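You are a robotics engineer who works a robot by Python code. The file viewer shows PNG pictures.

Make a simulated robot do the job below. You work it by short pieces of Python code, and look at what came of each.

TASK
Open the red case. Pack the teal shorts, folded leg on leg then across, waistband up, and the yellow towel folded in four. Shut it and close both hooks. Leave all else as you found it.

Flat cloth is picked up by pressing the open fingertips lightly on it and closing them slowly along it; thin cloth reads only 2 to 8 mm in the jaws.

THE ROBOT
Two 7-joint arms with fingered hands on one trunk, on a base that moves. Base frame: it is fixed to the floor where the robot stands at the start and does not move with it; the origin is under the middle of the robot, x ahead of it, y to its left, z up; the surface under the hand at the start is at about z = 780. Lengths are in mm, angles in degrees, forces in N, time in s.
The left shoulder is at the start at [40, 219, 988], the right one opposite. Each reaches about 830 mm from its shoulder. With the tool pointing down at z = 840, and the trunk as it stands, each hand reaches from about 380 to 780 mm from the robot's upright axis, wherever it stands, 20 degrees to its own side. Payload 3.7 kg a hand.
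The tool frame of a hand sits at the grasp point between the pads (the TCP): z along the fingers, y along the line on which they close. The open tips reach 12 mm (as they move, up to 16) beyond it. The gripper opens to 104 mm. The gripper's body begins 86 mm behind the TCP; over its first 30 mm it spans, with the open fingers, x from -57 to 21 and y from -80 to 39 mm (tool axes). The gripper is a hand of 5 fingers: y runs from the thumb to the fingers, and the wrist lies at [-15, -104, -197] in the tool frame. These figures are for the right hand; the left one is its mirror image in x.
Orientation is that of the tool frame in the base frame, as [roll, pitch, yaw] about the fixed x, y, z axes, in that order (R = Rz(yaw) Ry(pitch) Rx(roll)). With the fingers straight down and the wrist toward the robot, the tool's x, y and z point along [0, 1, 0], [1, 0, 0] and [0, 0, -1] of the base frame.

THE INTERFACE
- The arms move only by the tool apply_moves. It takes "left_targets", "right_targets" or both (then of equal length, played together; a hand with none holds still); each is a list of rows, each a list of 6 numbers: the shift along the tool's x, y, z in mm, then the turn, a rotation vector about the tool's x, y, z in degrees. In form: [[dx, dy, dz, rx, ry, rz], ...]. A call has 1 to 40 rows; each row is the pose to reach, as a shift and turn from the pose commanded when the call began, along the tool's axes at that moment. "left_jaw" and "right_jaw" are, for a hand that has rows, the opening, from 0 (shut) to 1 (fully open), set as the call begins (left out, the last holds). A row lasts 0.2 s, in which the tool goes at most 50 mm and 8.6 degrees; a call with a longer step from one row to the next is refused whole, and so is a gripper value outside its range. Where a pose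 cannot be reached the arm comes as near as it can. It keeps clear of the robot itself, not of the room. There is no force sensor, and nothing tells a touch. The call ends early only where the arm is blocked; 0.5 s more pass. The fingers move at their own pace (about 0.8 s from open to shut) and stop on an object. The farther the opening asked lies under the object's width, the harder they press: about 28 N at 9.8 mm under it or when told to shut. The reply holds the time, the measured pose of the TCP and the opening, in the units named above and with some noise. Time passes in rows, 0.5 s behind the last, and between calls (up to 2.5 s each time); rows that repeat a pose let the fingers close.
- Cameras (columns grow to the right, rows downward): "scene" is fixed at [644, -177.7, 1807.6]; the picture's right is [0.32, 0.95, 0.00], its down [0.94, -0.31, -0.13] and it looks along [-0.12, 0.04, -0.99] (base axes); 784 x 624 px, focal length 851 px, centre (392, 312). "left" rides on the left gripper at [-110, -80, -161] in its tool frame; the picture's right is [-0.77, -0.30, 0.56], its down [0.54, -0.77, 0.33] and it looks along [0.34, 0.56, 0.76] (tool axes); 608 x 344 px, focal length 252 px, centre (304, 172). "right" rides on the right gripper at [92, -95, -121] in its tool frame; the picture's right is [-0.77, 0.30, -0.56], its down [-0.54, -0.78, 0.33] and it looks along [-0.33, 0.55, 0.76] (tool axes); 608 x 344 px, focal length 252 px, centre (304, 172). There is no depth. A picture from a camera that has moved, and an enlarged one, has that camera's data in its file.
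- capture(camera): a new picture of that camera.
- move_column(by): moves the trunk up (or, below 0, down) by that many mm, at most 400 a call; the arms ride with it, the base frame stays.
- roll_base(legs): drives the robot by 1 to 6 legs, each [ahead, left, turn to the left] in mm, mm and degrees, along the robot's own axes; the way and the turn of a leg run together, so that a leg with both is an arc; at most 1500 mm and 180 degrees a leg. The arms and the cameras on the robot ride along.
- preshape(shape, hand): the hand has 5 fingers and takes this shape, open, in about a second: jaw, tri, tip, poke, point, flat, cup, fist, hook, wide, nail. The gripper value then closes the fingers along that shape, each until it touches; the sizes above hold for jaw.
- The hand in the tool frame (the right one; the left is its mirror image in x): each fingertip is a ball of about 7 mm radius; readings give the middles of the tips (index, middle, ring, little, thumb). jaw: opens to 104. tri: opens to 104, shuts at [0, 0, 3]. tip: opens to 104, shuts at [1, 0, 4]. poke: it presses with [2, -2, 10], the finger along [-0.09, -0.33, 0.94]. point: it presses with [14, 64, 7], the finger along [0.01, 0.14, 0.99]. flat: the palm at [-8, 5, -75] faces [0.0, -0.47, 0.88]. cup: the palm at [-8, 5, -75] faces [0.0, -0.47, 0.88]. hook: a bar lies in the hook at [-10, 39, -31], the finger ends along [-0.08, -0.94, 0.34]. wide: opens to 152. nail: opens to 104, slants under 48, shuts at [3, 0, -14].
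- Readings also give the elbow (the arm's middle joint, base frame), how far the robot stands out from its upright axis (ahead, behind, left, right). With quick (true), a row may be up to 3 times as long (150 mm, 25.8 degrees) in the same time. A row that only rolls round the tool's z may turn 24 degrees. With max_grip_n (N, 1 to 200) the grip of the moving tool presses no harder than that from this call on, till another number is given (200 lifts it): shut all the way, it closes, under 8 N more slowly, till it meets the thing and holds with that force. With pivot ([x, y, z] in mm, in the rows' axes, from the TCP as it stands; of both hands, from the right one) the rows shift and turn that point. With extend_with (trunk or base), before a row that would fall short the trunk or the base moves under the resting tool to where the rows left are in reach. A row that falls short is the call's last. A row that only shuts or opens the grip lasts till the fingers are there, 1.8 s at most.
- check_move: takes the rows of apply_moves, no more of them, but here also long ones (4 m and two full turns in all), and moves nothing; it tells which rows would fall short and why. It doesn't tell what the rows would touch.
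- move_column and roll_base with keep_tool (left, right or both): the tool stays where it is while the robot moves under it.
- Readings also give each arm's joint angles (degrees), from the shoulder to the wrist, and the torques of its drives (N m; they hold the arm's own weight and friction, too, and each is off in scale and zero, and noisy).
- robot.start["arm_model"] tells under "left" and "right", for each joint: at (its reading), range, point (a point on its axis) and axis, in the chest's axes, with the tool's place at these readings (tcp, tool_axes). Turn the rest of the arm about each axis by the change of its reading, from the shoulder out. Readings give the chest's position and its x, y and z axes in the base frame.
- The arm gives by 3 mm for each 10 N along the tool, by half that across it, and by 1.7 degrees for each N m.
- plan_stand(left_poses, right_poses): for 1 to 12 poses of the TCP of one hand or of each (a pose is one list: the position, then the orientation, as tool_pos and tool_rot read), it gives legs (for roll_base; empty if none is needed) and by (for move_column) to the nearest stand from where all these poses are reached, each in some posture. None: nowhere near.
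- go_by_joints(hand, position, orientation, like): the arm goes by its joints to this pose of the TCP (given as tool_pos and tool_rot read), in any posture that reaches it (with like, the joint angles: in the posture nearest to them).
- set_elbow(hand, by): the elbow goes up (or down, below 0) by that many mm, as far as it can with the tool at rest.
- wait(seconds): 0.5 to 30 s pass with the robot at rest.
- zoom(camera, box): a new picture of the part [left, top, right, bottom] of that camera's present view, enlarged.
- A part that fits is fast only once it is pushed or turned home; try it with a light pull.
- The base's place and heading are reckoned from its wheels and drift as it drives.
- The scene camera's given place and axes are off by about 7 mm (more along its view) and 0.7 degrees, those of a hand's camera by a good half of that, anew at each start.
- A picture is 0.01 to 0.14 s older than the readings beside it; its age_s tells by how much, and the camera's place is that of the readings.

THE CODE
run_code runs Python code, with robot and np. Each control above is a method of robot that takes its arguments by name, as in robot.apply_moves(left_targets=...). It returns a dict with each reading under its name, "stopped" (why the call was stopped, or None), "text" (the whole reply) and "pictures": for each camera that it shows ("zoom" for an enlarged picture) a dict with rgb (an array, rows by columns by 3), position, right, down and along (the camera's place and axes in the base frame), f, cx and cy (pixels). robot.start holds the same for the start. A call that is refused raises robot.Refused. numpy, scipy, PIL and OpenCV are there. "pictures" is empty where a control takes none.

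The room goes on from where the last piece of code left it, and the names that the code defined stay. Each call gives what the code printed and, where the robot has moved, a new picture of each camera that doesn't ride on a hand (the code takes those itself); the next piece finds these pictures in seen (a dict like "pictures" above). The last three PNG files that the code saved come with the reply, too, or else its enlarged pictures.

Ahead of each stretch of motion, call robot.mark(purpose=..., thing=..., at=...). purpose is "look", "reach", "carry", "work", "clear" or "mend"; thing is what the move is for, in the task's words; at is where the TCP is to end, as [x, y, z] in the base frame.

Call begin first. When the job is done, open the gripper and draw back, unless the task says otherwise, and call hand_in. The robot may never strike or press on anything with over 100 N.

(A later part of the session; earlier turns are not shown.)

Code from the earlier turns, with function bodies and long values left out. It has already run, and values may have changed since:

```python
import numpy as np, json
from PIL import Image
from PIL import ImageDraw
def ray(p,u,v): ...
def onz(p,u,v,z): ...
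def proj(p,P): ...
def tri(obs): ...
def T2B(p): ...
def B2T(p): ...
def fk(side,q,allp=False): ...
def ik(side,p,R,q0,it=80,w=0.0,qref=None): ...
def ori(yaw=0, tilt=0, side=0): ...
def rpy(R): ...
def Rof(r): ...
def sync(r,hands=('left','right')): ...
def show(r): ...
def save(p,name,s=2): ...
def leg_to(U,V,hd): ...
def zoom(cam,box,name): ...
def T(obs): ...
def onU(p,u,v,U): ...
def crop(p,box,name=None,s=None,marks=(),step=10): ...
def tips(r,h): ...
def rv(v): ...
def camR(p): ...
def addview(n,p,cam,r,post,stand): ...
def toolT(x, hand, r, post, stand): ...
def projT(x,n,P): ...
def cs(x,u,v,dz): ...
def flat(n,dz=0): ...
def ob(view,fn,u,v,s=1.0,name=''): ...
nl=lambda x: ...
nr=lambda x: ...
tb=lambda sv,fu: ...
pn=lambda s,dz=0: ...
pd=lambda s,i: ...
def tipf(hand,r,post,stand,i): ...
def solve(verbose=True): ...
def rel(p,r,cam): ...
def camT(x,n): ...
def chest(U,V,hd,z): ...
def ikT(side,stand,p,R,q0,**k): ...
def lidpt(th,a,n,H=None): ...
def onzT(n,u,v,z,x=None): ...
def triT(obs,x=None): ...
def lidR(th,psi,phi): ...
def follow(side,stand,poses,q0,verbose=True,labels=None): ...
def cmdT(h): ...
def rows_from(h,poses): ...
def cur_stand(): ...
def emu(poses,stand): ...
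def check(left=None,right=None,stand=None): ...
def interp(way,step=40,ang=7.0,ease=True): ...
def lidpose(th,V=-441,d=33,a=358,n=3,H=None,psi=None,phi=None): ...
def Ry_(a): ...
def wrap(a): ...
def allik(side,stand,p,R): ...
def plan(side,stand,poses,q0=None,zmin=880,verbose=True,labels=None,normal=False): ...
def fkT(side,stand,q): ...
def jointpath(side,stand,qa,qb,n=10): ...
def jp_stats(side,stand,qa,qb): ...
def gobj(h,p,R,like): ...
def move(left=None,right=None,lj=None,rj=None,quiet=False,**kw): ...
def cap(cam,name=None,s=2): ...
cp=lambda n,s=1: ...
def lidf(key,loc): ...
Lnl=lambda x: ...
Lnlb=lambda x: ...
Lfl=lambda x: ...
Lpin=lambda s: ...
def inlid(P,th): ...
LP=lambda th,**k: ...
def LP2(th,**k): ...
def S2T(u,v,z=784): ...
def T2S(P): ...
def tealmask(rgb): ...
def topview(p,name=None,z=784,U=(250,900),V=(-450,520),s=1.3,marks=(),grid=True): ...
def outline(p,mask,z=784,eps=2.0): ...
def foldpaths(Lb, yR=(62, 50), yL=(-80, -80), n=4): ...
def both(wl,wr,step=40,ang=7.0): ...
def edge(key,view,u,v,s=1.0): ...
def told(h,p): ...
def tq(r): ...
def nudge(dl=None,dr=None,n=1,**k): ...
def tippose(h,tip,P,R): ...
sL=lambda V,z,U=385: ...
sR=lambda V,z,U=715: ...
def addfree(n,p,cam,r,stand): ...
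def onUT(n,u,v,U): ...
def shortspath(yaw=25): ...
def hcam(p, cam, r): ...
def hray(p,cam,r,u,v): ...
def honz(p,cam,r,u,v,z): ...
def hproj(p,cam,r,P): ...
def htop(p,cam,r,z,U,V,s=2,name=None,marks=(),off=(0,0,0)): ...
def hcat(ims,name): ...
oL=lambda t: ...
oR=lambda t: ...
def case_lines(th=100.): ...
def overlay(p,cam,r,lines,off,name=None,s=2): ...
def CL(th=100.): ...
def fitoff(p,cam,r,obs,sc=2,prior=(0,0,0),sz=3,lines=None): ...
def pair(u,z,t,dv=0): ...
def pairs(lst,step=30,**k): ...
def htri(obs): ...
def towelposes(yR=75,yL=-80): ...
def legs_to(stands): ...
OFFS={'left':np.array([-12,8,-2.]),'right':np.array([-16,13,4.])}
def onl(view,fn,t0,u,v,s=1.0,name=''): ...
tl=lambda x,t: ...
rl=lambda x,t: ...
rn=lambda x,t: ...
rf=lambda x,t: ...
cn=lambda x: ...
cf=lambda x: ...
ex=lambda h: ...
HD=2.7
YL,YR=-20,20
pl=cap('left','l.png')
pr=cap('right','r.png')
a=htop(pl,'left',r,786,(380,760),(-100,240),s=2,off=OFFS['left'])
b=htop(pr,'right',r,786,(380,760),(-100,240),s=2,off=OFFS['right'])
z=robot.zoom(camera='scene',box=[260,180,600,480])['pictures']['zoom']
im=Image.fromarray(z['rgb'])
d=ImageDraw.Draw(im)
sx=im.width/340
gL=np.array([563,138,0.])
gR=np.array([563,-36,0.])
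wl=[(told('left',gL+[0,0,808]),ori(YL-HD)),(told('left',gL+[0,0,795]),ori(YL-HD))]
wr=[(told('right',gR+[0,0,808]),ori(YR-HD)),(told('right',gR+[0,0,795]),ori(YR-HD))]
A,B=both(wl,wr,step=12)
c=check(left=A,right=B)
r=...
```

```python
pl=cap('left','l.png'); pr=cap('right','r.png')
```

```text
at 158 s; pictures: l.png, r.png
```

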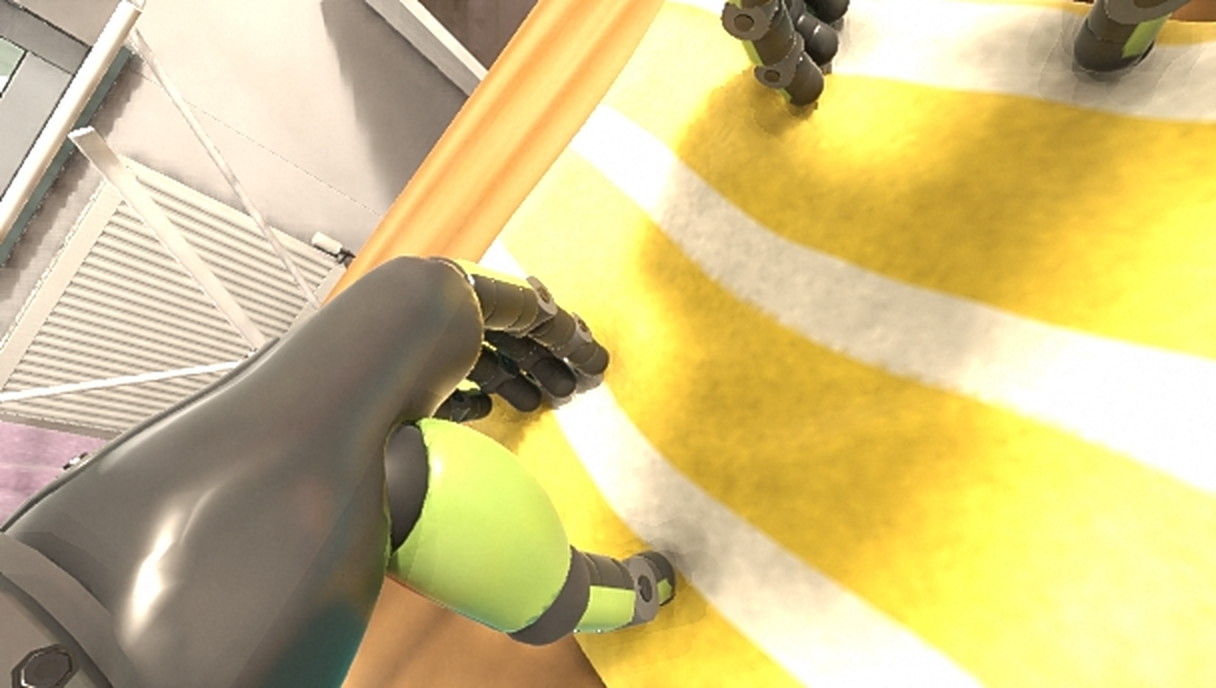

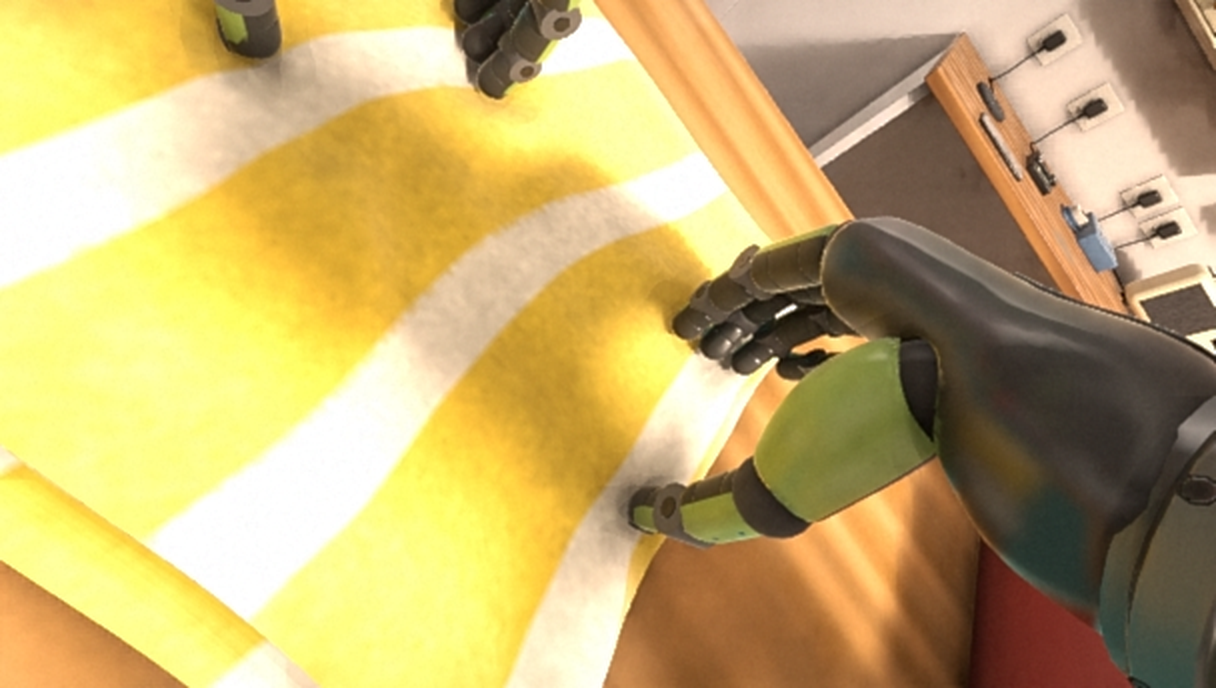

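```python
robot.mark(purpose='work',thing='yellow towel',at=[float(v) for v in T2B(told('right',gR+[0,0,795]))])
pL,RL=cmdT('left'); pR,RR=cmdT('right')
r=move(left=[(pL+[0,0,.4],RL)]*16,right=[(pR+[0,0,-1.3],RR)]*16,lj=0,rj=0,max_grip_n=7.5); tq(r)
pl=cap('left','l.png'); pr=cap('right','r.png')
```

```text
t 162.2 stopped: None | base [24.1, -68.5, 15.9] T [ 43.6 -58.1] chest z 1085.4
  left T [577.9 107.3 799.7] rpyT [179.7   0.2  67. ] w 2.5 q [ 82.9   0.1 -96.6  65.1  78.3 -44.3  13.4] elbowT [ 230.6  302.5 1044.1]
  right T [577.1 -61.3 793.6] rpyT [179.7  -0.1 107.5] w 1.1 q [ 65.5  69.1 -82.  124.9  37.2 -73.4  80. ] elbowT [ 458.3 -395.4 1033.9]
   err left [-0.6 -3.2  3.3] w 2.5
   err right [0.6 1.7 2.9] w 1.1
left tq [22.12, 0.74, 2.56, -1.02, -0.91, -0.29, -0.16] tips [[-5.9, -1.4, 3.3], [11.3, 0.4, 4.4], [28.1, -0.2, -0.4], [42.2, 1.7, -11.3], [-1.1, -24.3, 3.4]]
right tq [6.25, 4.75, 4.2, 0.2, -0.04, -0.63, -0.27] tips [[7.4, 8.3, 4.9], [-10.8, 9.0, 4.6], [-28.1, 1.3, 1.0], [-42.4, 2.3, -12.0], [0.4, -14.3, 4.4]]
at 162 s; pictures: scene, l.png, r.png
```

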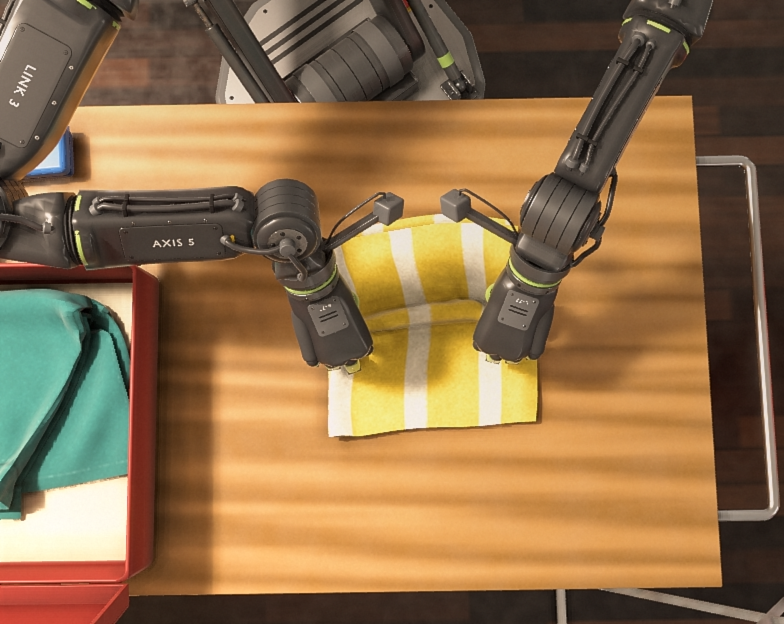

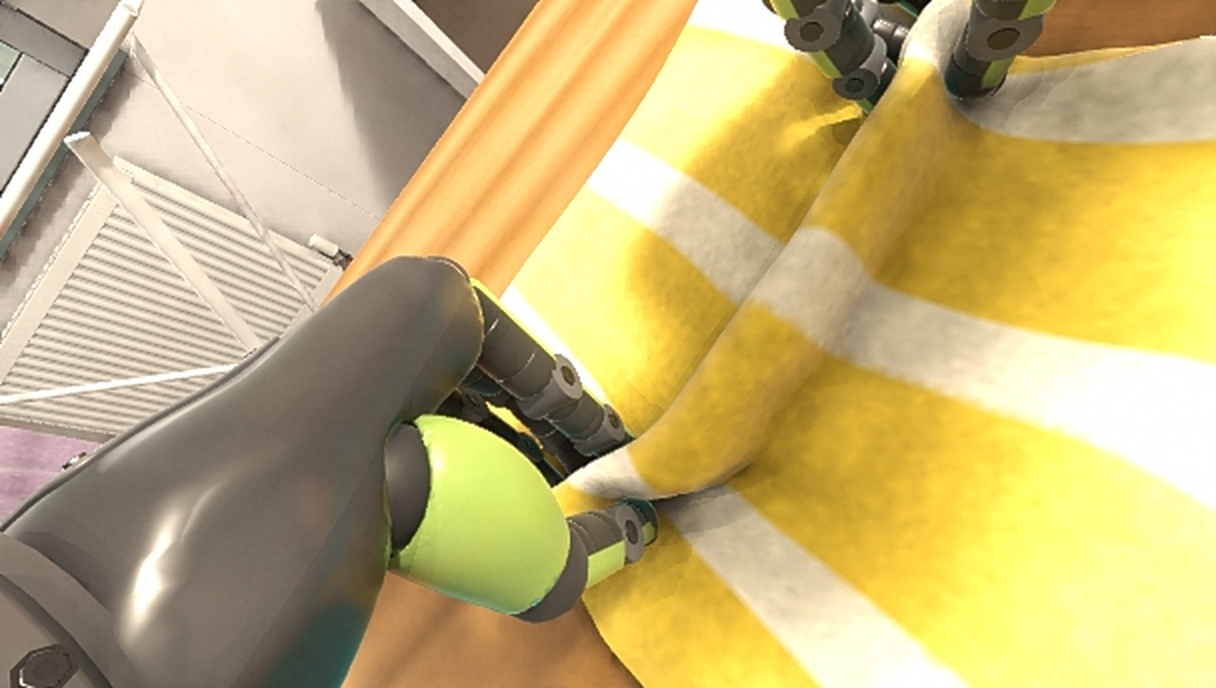

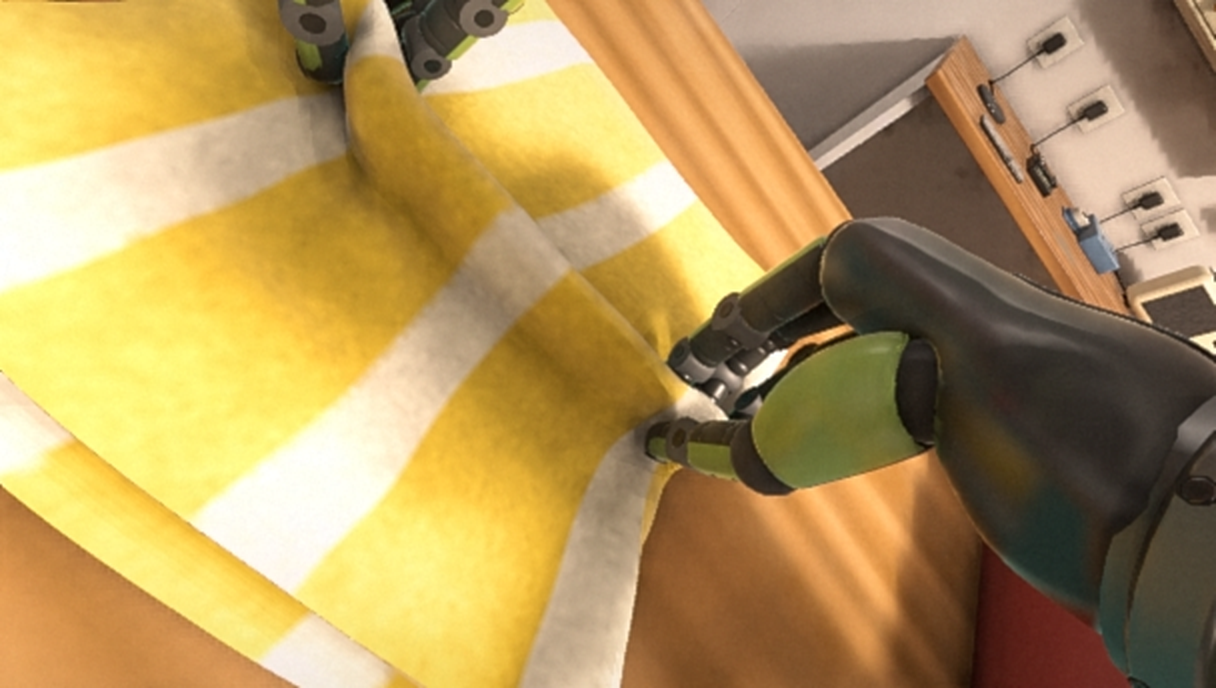

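```python
robot.mark(purpose='carry',thing='yellow towel',at=[float(v) for v in T2B([553,-546,822])])
pL,RL=cmdT('left'); pR,RR=cmdT('right')
dz=[0,0,1,4,10,20,33,48,60,66]
r=move(left=[(pL+[0,0,d],RL) for d in dz],right=[(pR+[0,0,d],RR) for d in dz],lj=0,rj=0,max_grip_n=200); tq(r)
pl=cap('left','l.png'); pr=cap('right','r.png')
```

```text
t 164.7 stopped: None | base [24.2, -68.5, 15.9] T [ 43.7 -58.1] chest z 1085.9
  left T [578.1 108.3 862.3] rpyT [179.8   0.1  67. ] w 0.0 q [ 88.9   1.3 -93.4  68.1  81.9 -49.8  13.9] elbowT [ 229.7  309.4 1078.9]
  right T [576.5 -62.2 856.5] rpyT [179.9  -0.1 107.3] w 0.0 q [ 74.7  70.8 -79.5 128.1  47.7 -79.6  76.2] elbowT [ 458.7 -400.5 1058.1]
   err left [-0.4 -2.2 -0.1] w 0.0
   err right [-0.   0.8 -0.2] w 0.0
left tq [25.96, 0.95, 4.49, -0.68, -0.72, 0.24, -0.15] tips [[-6.9, 1.2, 4.9], [10.2, -0.1, 3.7], [27.0, -0.2, 1.6], [42.2, 1.7, -11.3], [-1.1, -19.1, 3.4]]
right tq [9.22, 3.68, 6.61, 0.26, -0.6, -0.46, -0.23] tips [[7.4, 7.4, 4.9], [-11.0, 7.0, 3.7], [-27.9, 0.6, 0.8], [-42.4, 2.3, -12.0], [1.4, -11.8, 4.7]]
at 165 s; pictures: scene, l.png, r.png
```

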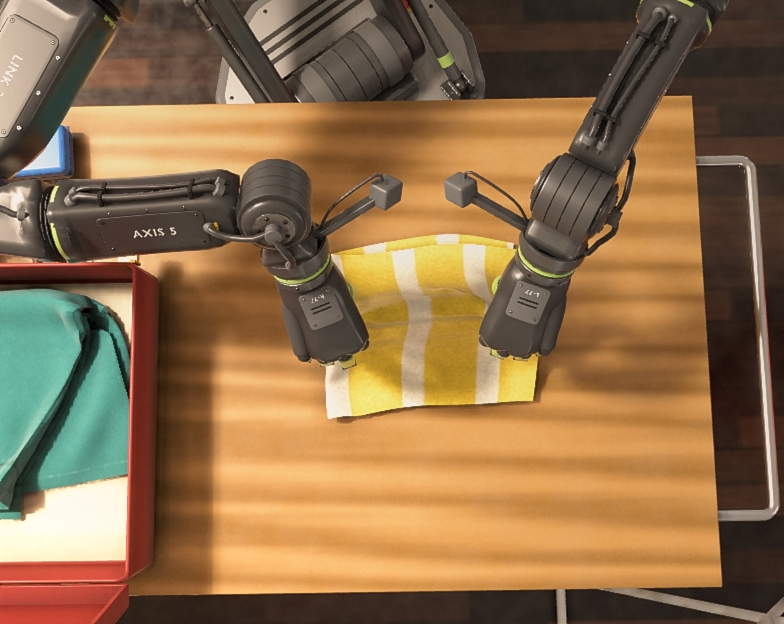

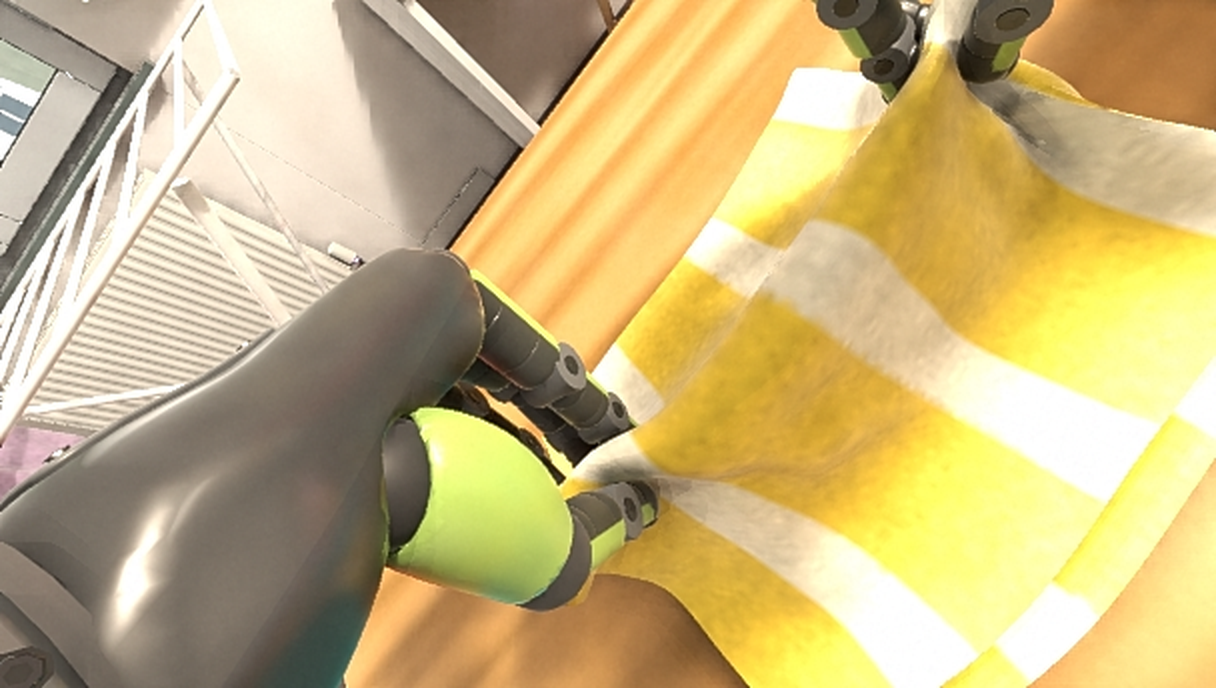

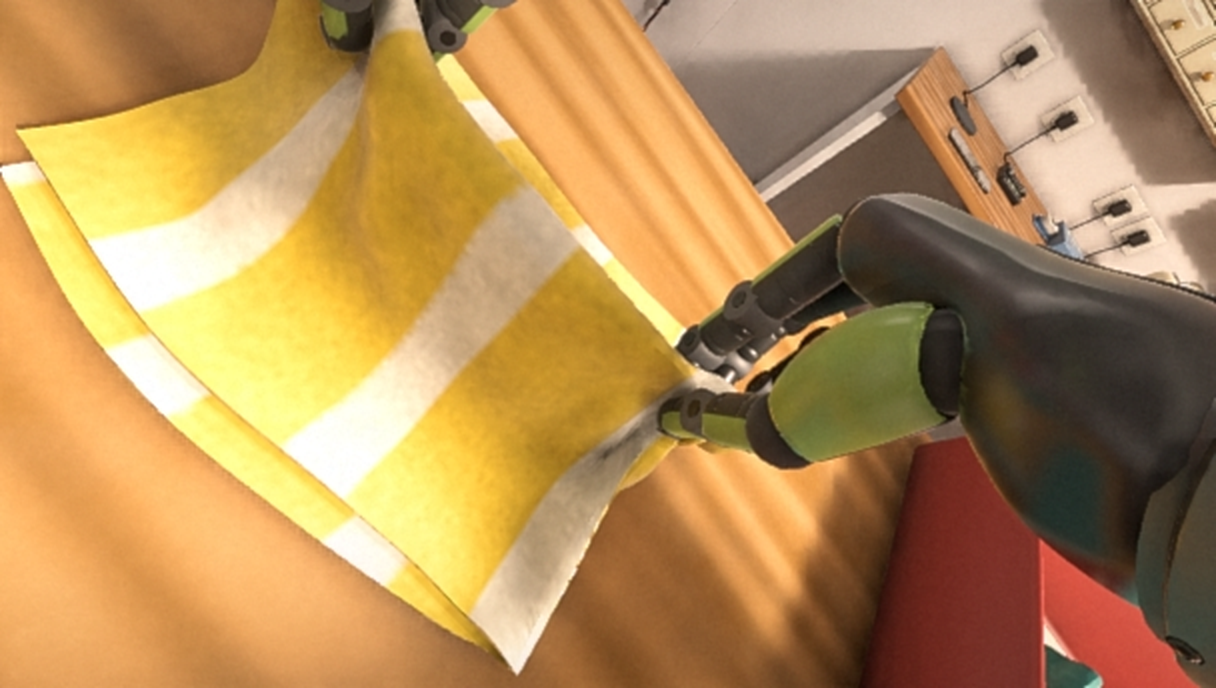

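```python
for stand in [(44,-430,5,1150),(44,-430,5,1218),(50,-440,3,1218),(50,-440,0,1218)]:
    out=[]
    for h,V,y in (('left',-366,-20),('right',-540,20)):
        P=[(np.array(p,float),rv([0,-t,0])@ori(y)) for p,t in (((700,V,1040),0),((735,V,940),0),((650,V,870),0),((590,V,835),-4),((553,V,822),-8),((553,V,965),0))]
        o=plan(h,stand,P,normal=True,verbose=False); out.append(None if o is None else (round(o['margin']),round(o['jump'])))
    print(stand,out)
```

```text
(44, -430, 5, 1150) [(23, 35), (25, 26)]
(44, -430, 5, 1218) [(21, 34), (26, 24)]
(50, -440, 3, 1218) [(25, 29), (25, 24)]
(50, -440, 0, 1218) [(24, 26), (26, 26)]
at 165 s; pictures: none, as the robot has not moved
```

```python
r=robot.move_column(by=130); show(r); sync(r)
pl=cap('left','l.png'); pr=cap('right','r.png')
```

```text
t 166.8 stopped: None | base [24.2, -68.5, 15.9] T [ 43.7 -58.1] chest z 1214.3
  left T [578.1 108.2 991.3] rpyT [179.9   0.1  67. ] w 0.0 q [ 89.6   1.3 -94.3  68.5  82.6 -49.4  14.3] elbowT [ 229.5  309.2 1211. ]
  right T [576.7 -62.5 986.3] rpyT [179.9  -0.1 107.3] w 0.0 q [ 75.6  71.  -80.2 128.4  48.  -79.6  76.3] elbowT [ 458.7 -400.6 1187.9]
at 168 s; pictures: scene, l.png, r.png
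```

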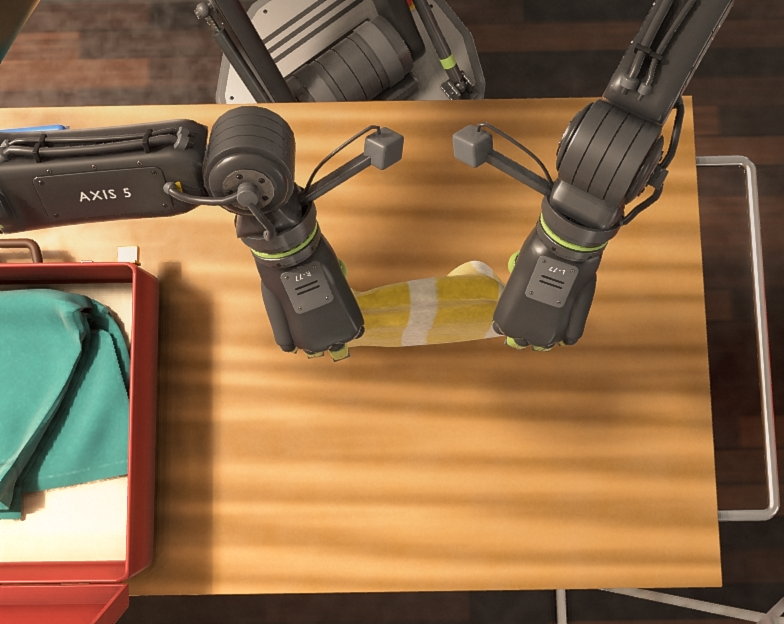

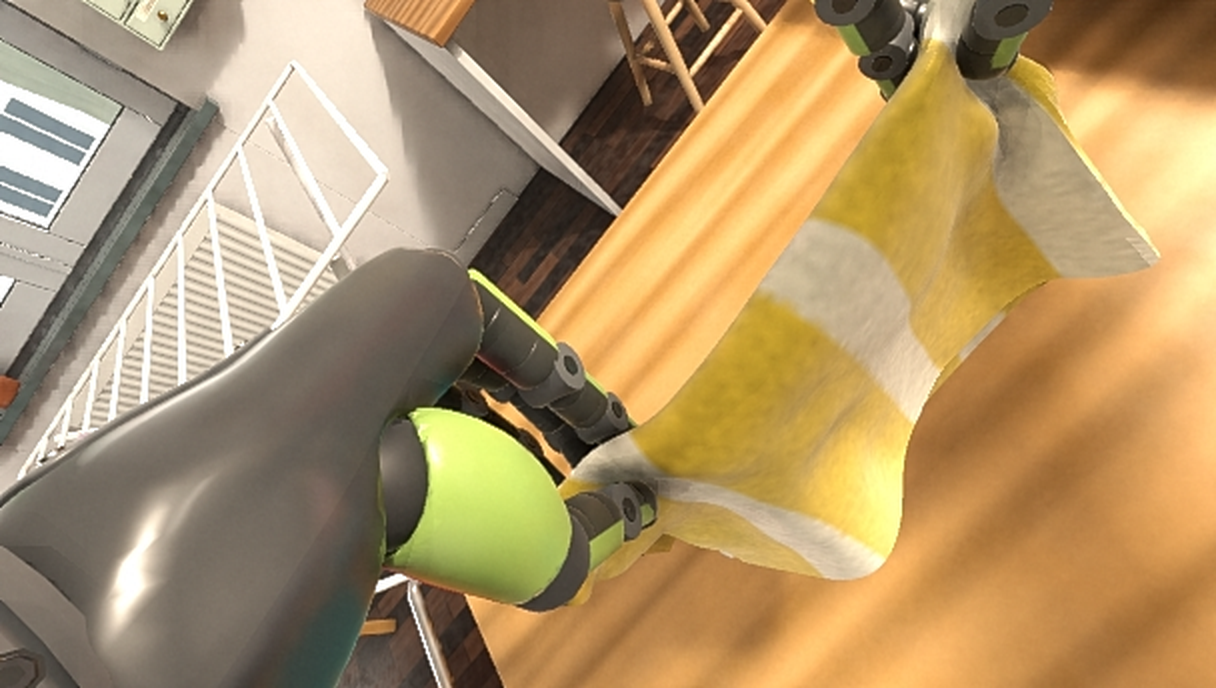

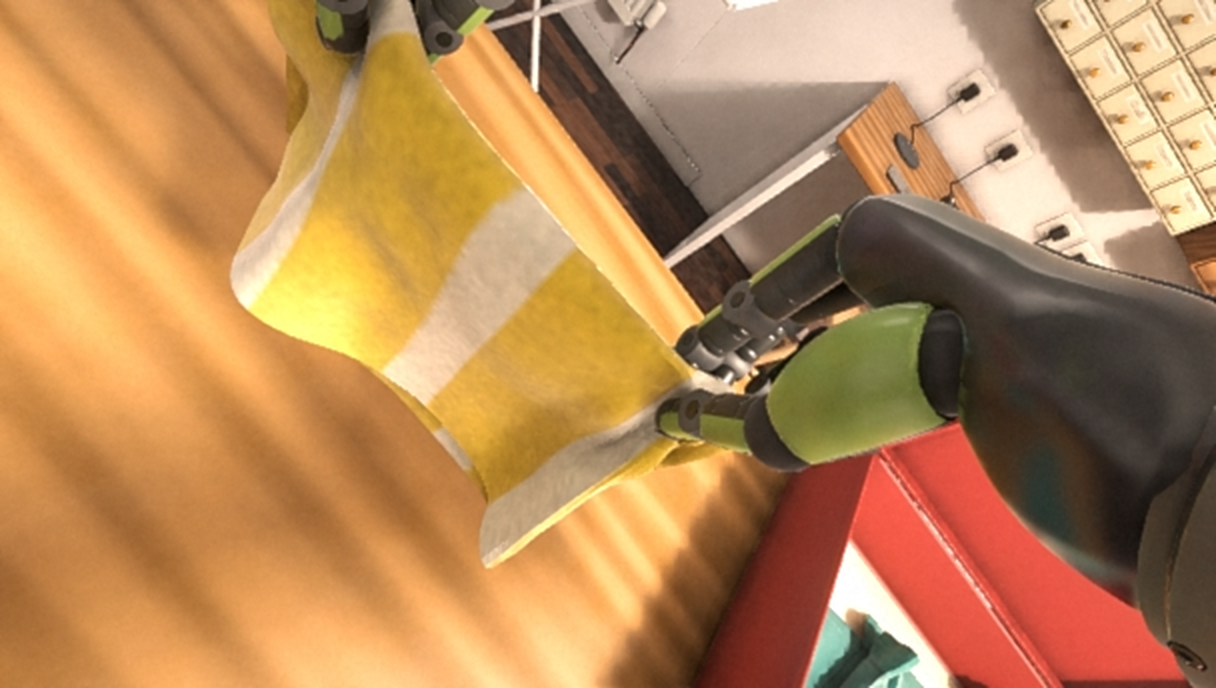

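```python
def oT(h,t=0,toe=8,side=8):
    s=1 if h=='right' else -1
    return rv([0,-t,0])@rv([s*side,0,0])@ori(s*toe)
for toe,side in ((20,0),(8,8),(5,10),(8,12),(0,12)):
    cl=np.array([0,181,0])+oT('left',0,toe,side)@np.array([-110,-80,-161]); cr=oT('right',0,toe,side)@np.array([92,-95,-121])
    print(toe,side,np.round(cl),np.round(cr),np.round(cl-cr),np.round(oT('right',0,toe,side)@np.array([-15,-104,-197])))
path=[((700,1040),12),((730,945),15),((650,870),8),((590,835),0),((553,822),-8),((553,965),0)]
for stand in [(50,-440,3,1214),(50,-420,10,1214),(50,-405,13,1214),(52,-420,15,1214),(52,-400,18,1214)]:
    out=[]
    for h,V in (('left',-362),('right',-543)):
        P=[(np.array([p[0],V,p[1]],float),oT(h,t)) for p,t in path]
        o=plan(h,stand,P,normal=True,verbose=False); out.append(None if o is None else (round(o['margin']),round(o['jump'])))
    c=np.array(stand[:2])+rv([0,0,stand[2]])[:2,:2]@np.array([485,-221])
    print(stand,out,np.round(c))
```

```text
20 0 [-113.  105.  161.] [-121.   54.  121.] [ 8. 51. 40.] [-93. -50. 197.]
8 8 [-95. 107. 173.] [-107.   60.  131.] [12. 46. 42.] [-101.  -56.  191.]
5 10 [-89. 108. 176.] [-103.   61.  134.] [13. 47. 43.] [-102.  -58.  190.]
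8 12 [-95. 119. 178.] [-107.   51.  135.] [12. 68. 43.] [-101.  -70.  187.]
0 12 [-80. 107. 180.] [-95.  65. 137.] [15. 42. 43.] [-104.  -56.  190.]
(50, -440, 3, 1214) [(38, 17), (37, 16)] [ 546. -635.]
(50, -420, 10, 1214) [(28, 17), (36, 16)] [ 566. -553.]
(50, -405, 13, 1214) [(22, 18), (37, 16)] [ 572. -511.]
(52, -420, 15, 1214) [None, (35, 16)] [ 578. -508.]
(52, -400, 18, 1214) [None, (31, 17)] [ 582. -460.]
at 168 s; pictures: none, as the robot has not moved
```

```python
Rh=rv([0,0,-HD])
wl=[(np.array([582,115,1044.]),Rh@oT('left',0,6,10))]; wr=[(np.array([575.5,-66,1039.]),Rh@oT('right',0,6,10))]
A,B=both(wl,wr,step=14,ang=4)
c=check(left=A,right=B)
if 'every' in c['text']:
    r=move(left=A,right=B); tq(r)
    pl=cap('left','l.png'); pr=cap('right','r.png')
```

```text
every row is in reach
left fingertips at the last pose, as now bent (base frame): [[588.0, -70.0, 1043.0], [594.0, -55.0, 1040.0], [602.0, -38.0, 1040.0], [611.0, -24.0, 1051.0], [573.0, -56.0, 1043.0]]
right fingertips at the last pose, as now bent (base frame): [[538.0, -229.0, 1037.0], [533.0, -247.0, 1034.0], [523.0, -263.0, 1034.0], [520.0, -279.0, 1045.0], [518.0, -231.0, 1037.0]]
t 169.7 stopped: None | base [24.2, -68.5, 15.9] T [ 43.7 -58.1] chest z 1214.3
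  left T [ 582.1  113.6 1044.7] rpyT [178.8   9.8  81.3] w 0.0 q [ 92.9   3.8 -90.3  70.2  82.9 -52.5  31.1] elbowT [ 221.8  320.7 1231.1]
  right T [ 575.5  -63.9 1039.5] rpyT [179.  -10.2  93.7] w 0.0 q [ 78.8  73.4 -73.8 131.6  53.4 -85.3  90.4] elbowT [ 452.5 -410.8 1199.1]
   err left [ 0.1 -1.4  0.7] w 0.0
   err right [-0.   2.1  0.5] w 0.0
left tq [25.9, 2.58, 4.04, -2.09, -1.56, -0.12, -0.24] tips [[-7.4, 1.2, 4.7], [9.9, 1.4, 4.4], [27.6, 1.3, 0.1], [42.2, 1.7, -11.3], [-1.1, -19.1, 3.4]]
right tq [8.54, 5.2, 6.14, -0.8, -0.7, -1.24, -0.35] tips [[7.4, 7.4, 4.9], [-11.0, 7.0, 3.7], [-27.9, 0.6, 0.8], [-42.4, 2.3, -12.0], [1.4, -12.2, 2.8]]
at 170 s; pictures: scene, l.png, r.png
```

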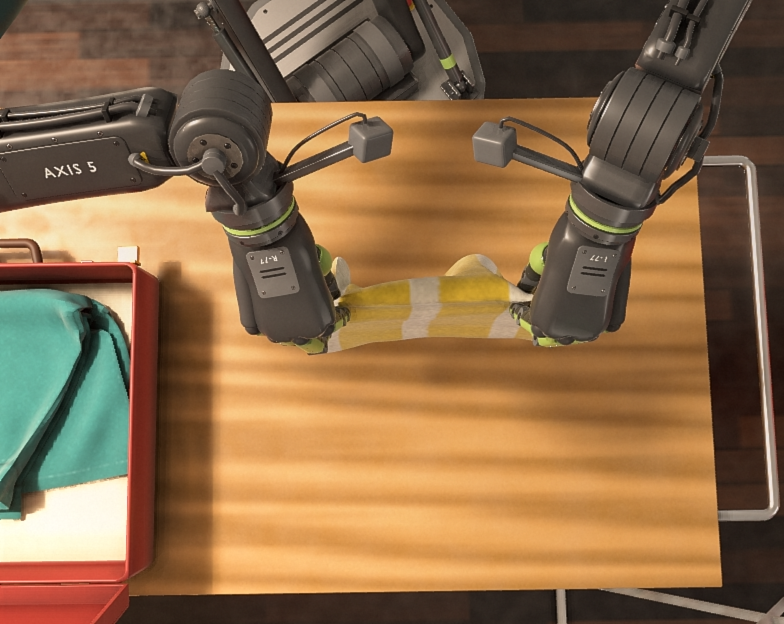

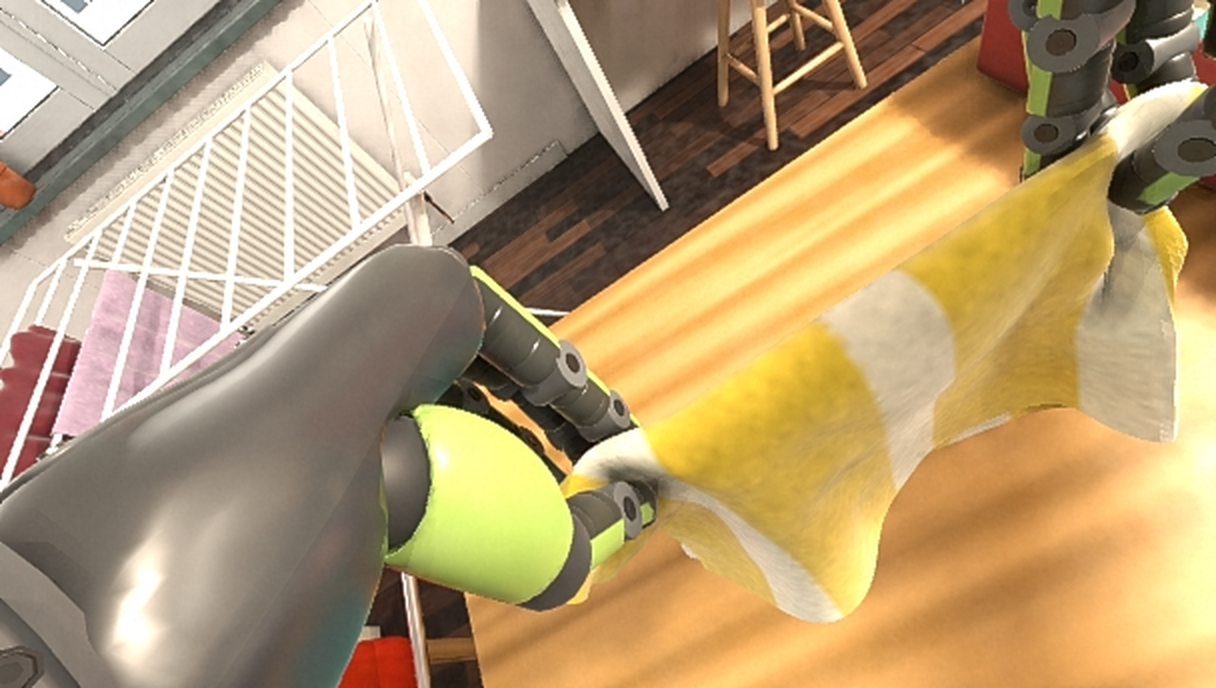

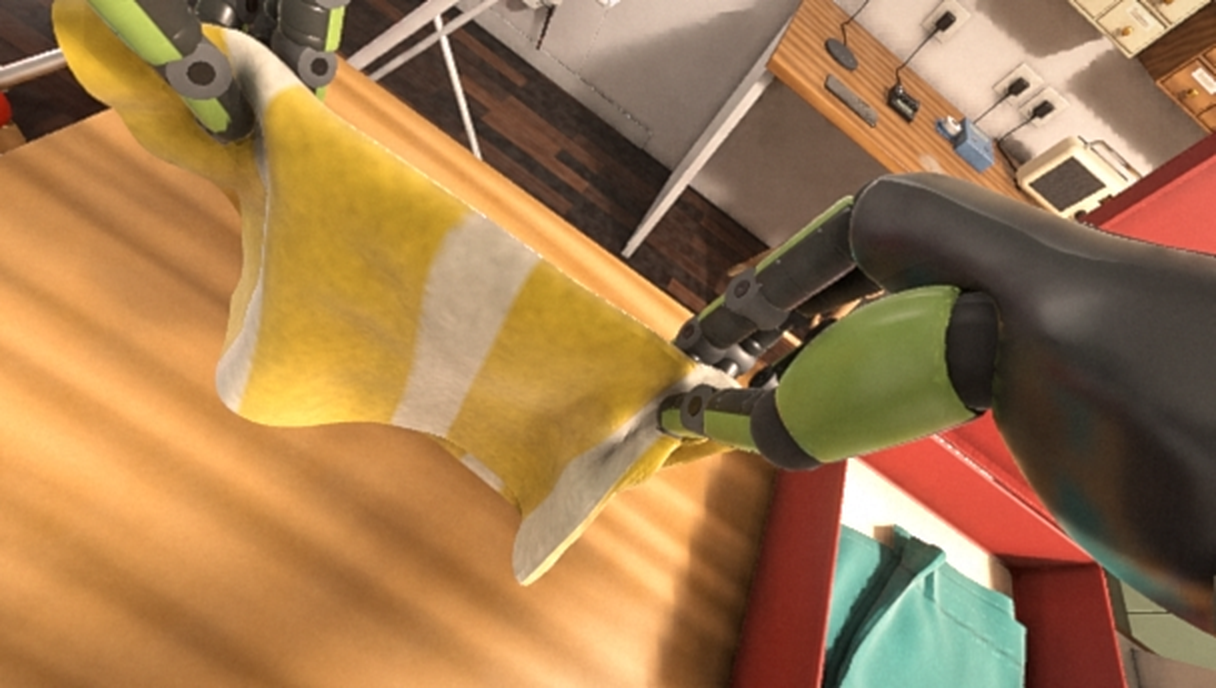

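```python
leg=leg_to(41,-410,10.0); print(leg)
r=robot.roll_base(legs=[leg]); show(r); sync(r)
pl=cap('left'); pr=cap('right'); L=CL()
overlay(pl,'left',r,list(L.values()),(5,25,0),'l.png'); overlay(pr,'right',r,list(L.values()),(8,25,0),'r.png')
```

```text
[-133.54612074799937, -328.29239477281743, -23.4]
t 172.4 stopped: None | base [-78.4, -411.7, -6.7] T [  49.  -416.2] chest z 1214.3
  left T [ 613.2 -460.  1044.8] rpyT [178.8  10.   58.6] w 0.0 q [ 92.9   4.  -90.3  70.4  83.  -52.5  31.1] elbowT [ 361.3 -131.6 1231.1]
  right T [ 538.3 -621.1 1039.8] rpyT [178.9 -10.   70.9] w 0.0 q [ 78.8  73.2 -73.8 131.5  53.3 -85.4  90.4] elbowT [ 290.9 -896.  1198.9]
at 174 s; pictures: scene, l.png, r.png
```

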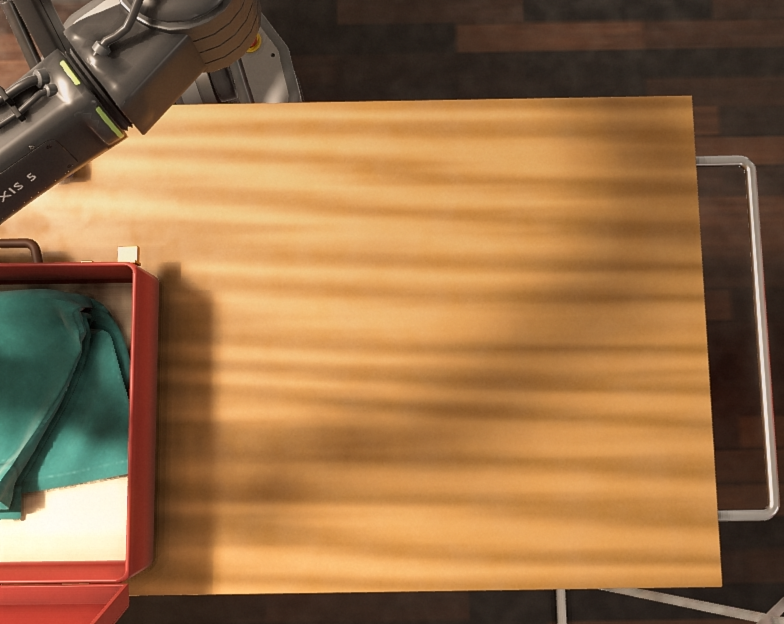

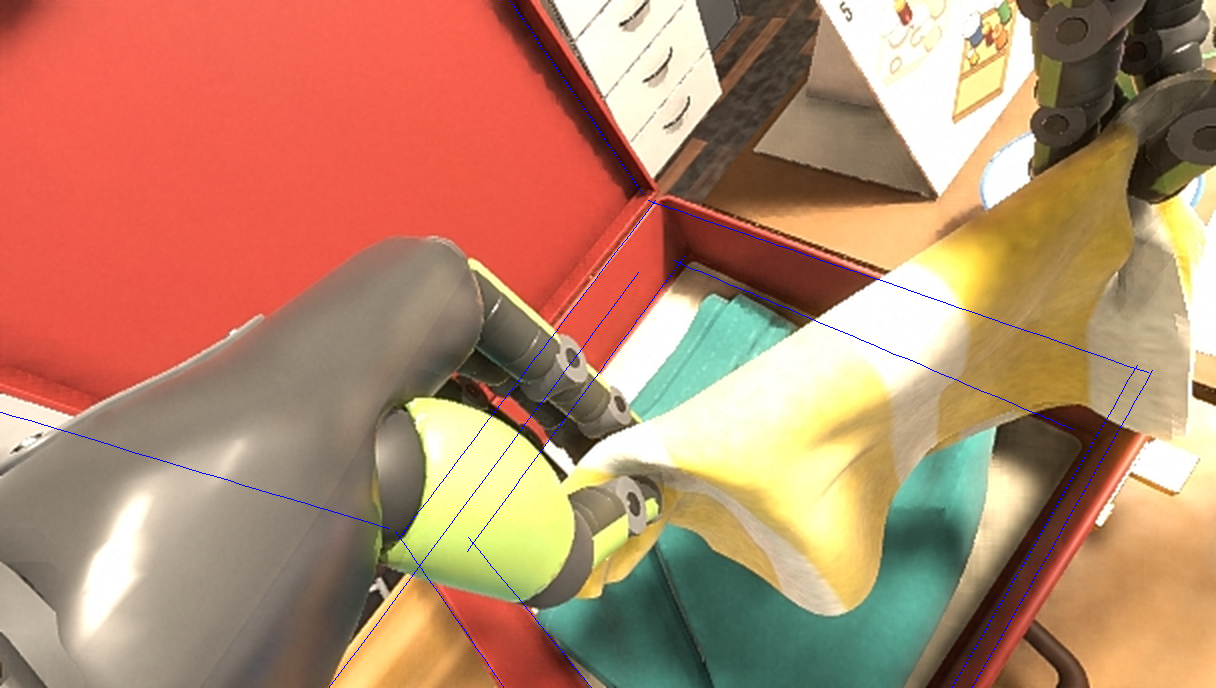

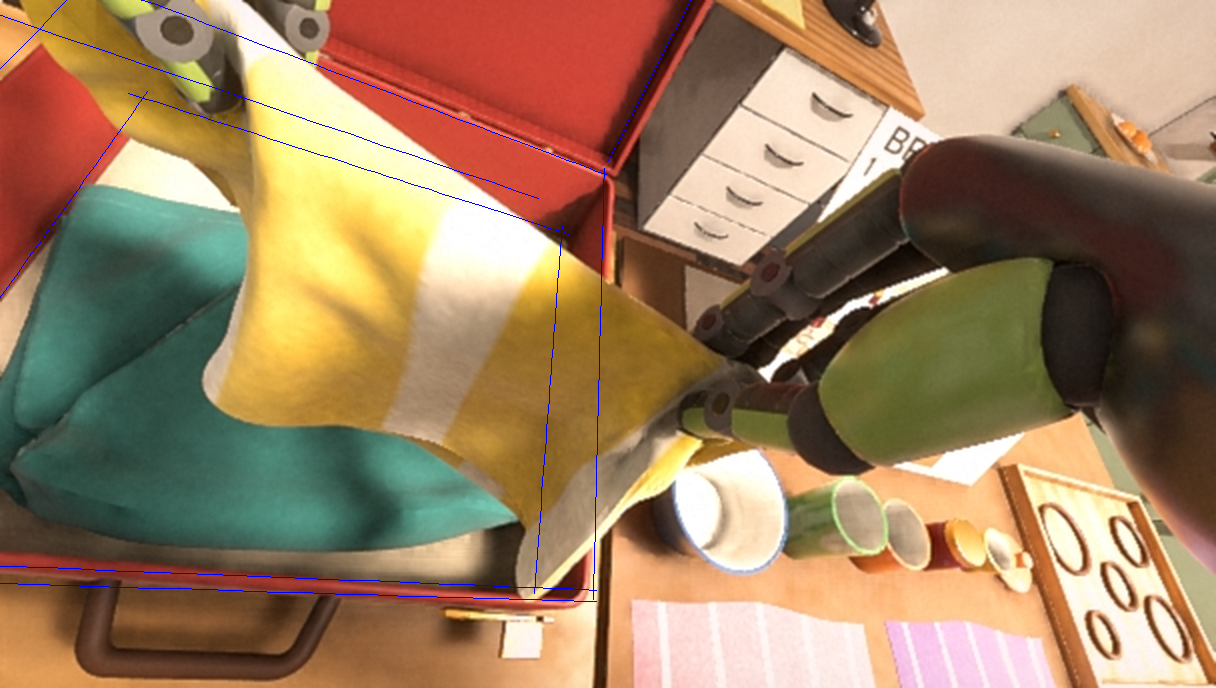

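```python
fl=fitoff(pl,'left',r,[('rimR',700,211),('rimR',860,269),('rimFo',1146,442),('rimFo',992,686),('flR',720,272),('flR',1075,428),('lidR',545,8),('lidR',645,175),('lidL',5,382),('lidL',70,408),('flL',545,620),('flL',588,685),('tfar',335,680),('tfar',380,618)],prior=(5,25,0))
fr=fitoff(pr,'right',r,[('rimR',611,200),('rimR',609,270),('flL',128,141),('flL',5,295),('rimFo',30,574),('rimFo',400,602),('rimBi',400,97),('rimBi',590,175),('lidR',700,5),('lidR',620,160),('flB',135,138)],prior=(8,25,0))
for nm,a,b in (('right corner near',(1176,438),(527,598)),('wave crest',(845,612),(222,408)),('mid stripe bottom',(895,487),(388,432))):
    print(nm,htri([(pl,'left',r,fl[:3],a[0]/2,a[1]/2),(pr,'right',r,fr[:3],b[0]/2,b[1]/2)]))
im=htop(pr,'right',r,803,(470,850),(-650,-250),s=2,off=fr[:3]); im2=htop(pl,'left',r,803,(470,850),(-650,-250),s=2,off=fl[:3]); hcat([im2,im],'t.png')
```

```text
left offset [ 9.  30.6 -0.4 -0.4 -0.5  1.5] res [ 0.3  0.8 -0.6  0.9 -1.2 -0.9  1.8 -2.6  1.7  0.1  0.3  4.6  2.4 -0.3]
right offset [10.3 26.6 -1.1  0.1 -0.5  1.1] res [ -0.8  -1.1  -0.3   2.5   3.2  -0.4   1.5  -1.5  -1.2   0.3 -31.5]
right corner near (array([ 482. , -565. ,  939.5]), array([1.9, 1.9]))
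wave crest (array([ 544.7, -438.3,  936.2]), array([2.9, 2.9]))
mid stripe bottom (array([ 553. , -500.2,  910. ]), array([1.1, 1.1]))
at 174 s; pictures: t.png
```

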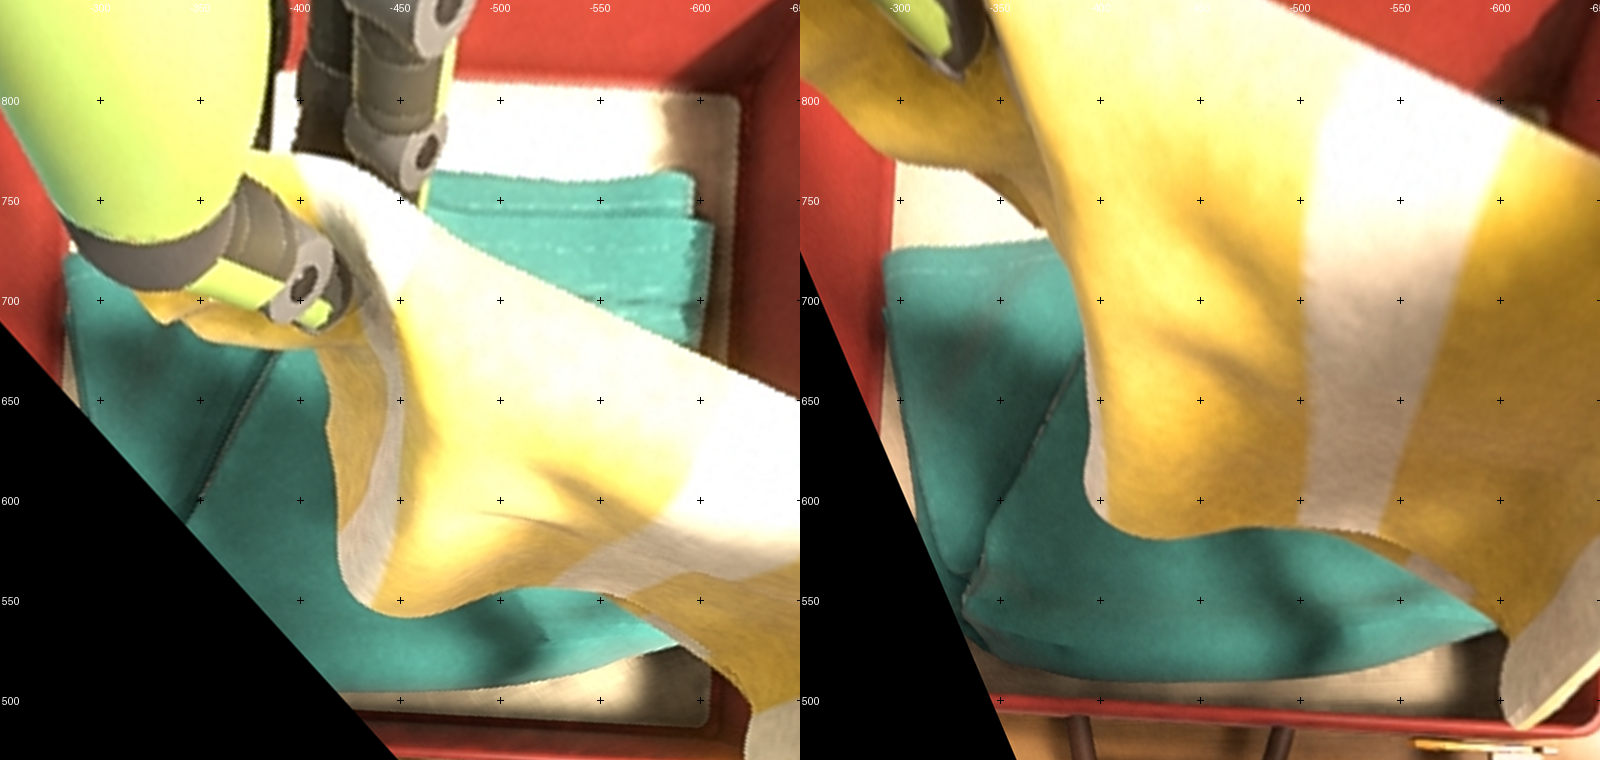

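```python
OFFS['left']=np.array([9.5,30.,-1.]); OFFS['right']=np.array([10.,27.,3.5]); HD=1.3; Rh=rv([0,0,-HD])
VL,VR=-369,-547
def tp(u,z,t,toe=16,side=-2): return (told('left',[u+5,VL,z]),Rh@oT('left',t,toe,side)),(told('right',[u,VR,z]),Rh@oT('right',t,toe,side))
def tps(lst,step=25,ang=6):
    W=[tp(*x) for x in lst]; return both([w[0] for w in W],[w[1] for w in W],step=step,ang=ang)
path=[(520,1025,-6),(510,990,-10),(510,945,-12),(545,915,-12),(600,868,-10),(640,840,-8),(660,830,-6)]
A,B=tps(path,step=30); print(len(A))
c=check(left=A,right=B)
for h,P in (('left',A),('right',B)):
    print(h); plan(h,cur_stand(),P[1::2],normal=True,q0=np.array(r[h+'_joint angles']))
```

```text
17
every row is in reach
left fingertips at the last pose, as now bent (base frame): [[502.0, -585.0, 828.0], [510.0, -570.0, 828.0], [521.0, -556.0, 831.0], [531.0, -546.0, 844.0], [487.0, -569.0, 831.0]]
right fingertips at the last pose, as now bent (base frame): [[453.0, -736.0, 821.0], [453.0, -755.0, 822.0], [447.0, -772.0, 826.0], [447.0, -787.0, 839.0], [434.0, -745.0, 826.0]]
left
no solution at 7 [ 644.7 -399.   836.4] D 576.0
right
   0 [ 532. -610. 1036.] [ 76.  73. -71. 131.  55. -84.  82.] mg 26 el [ 297. -892. 1194.] wr [ 422. -629. 1229.]
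   1 [ 523. -596. 1030.] [ 76.  71. -71. 130.  59. -82.  72.] mg 27 el [ 304. -887. 1192.] wr [ 426. -623. 1229.]
   2 [ 514. -581. 1024.] [ 76.  69. -71. 129.  62. -81.  61.] mg 30 el [ 315. -880. 1190.] wr [ 431. -614. 1229.]
   3 [ 502. -574.  993.] [ 70.  67. -70. 128.  63. -80.  56.] mg 33 el [ 319. -875. 1174.] wr [ 438. -609. 1205.]
   4 [ 504. -574.  938.] [ 68.  66. -77. 124.  59. -73.  56.] mg 40 el [ 320. -872. 1164.] wr [ 450. -609. 1153.]
   5 [ 547. -574.  901.] [ 64.  61. -78. 113.  56. -67.  51.] mg 40 el [ 335. -856. 1146.] wr [ 492. -609. 1115.]
   6 [ 590. -574.  864.] [ 62.  56. -78. 101.  54. -61.  47.] mg 40 el [ 350. -836. 1127.] wr [ 529. -609. 1077.]
   7 [ 637. -574.  833.] [ 61.  50. -79.  88.  52. -54.  43.] mg 40 el [ 365. -811. 1112.] wr [ 566. -609. 1042.]
at 174 s; pictures: scene
```

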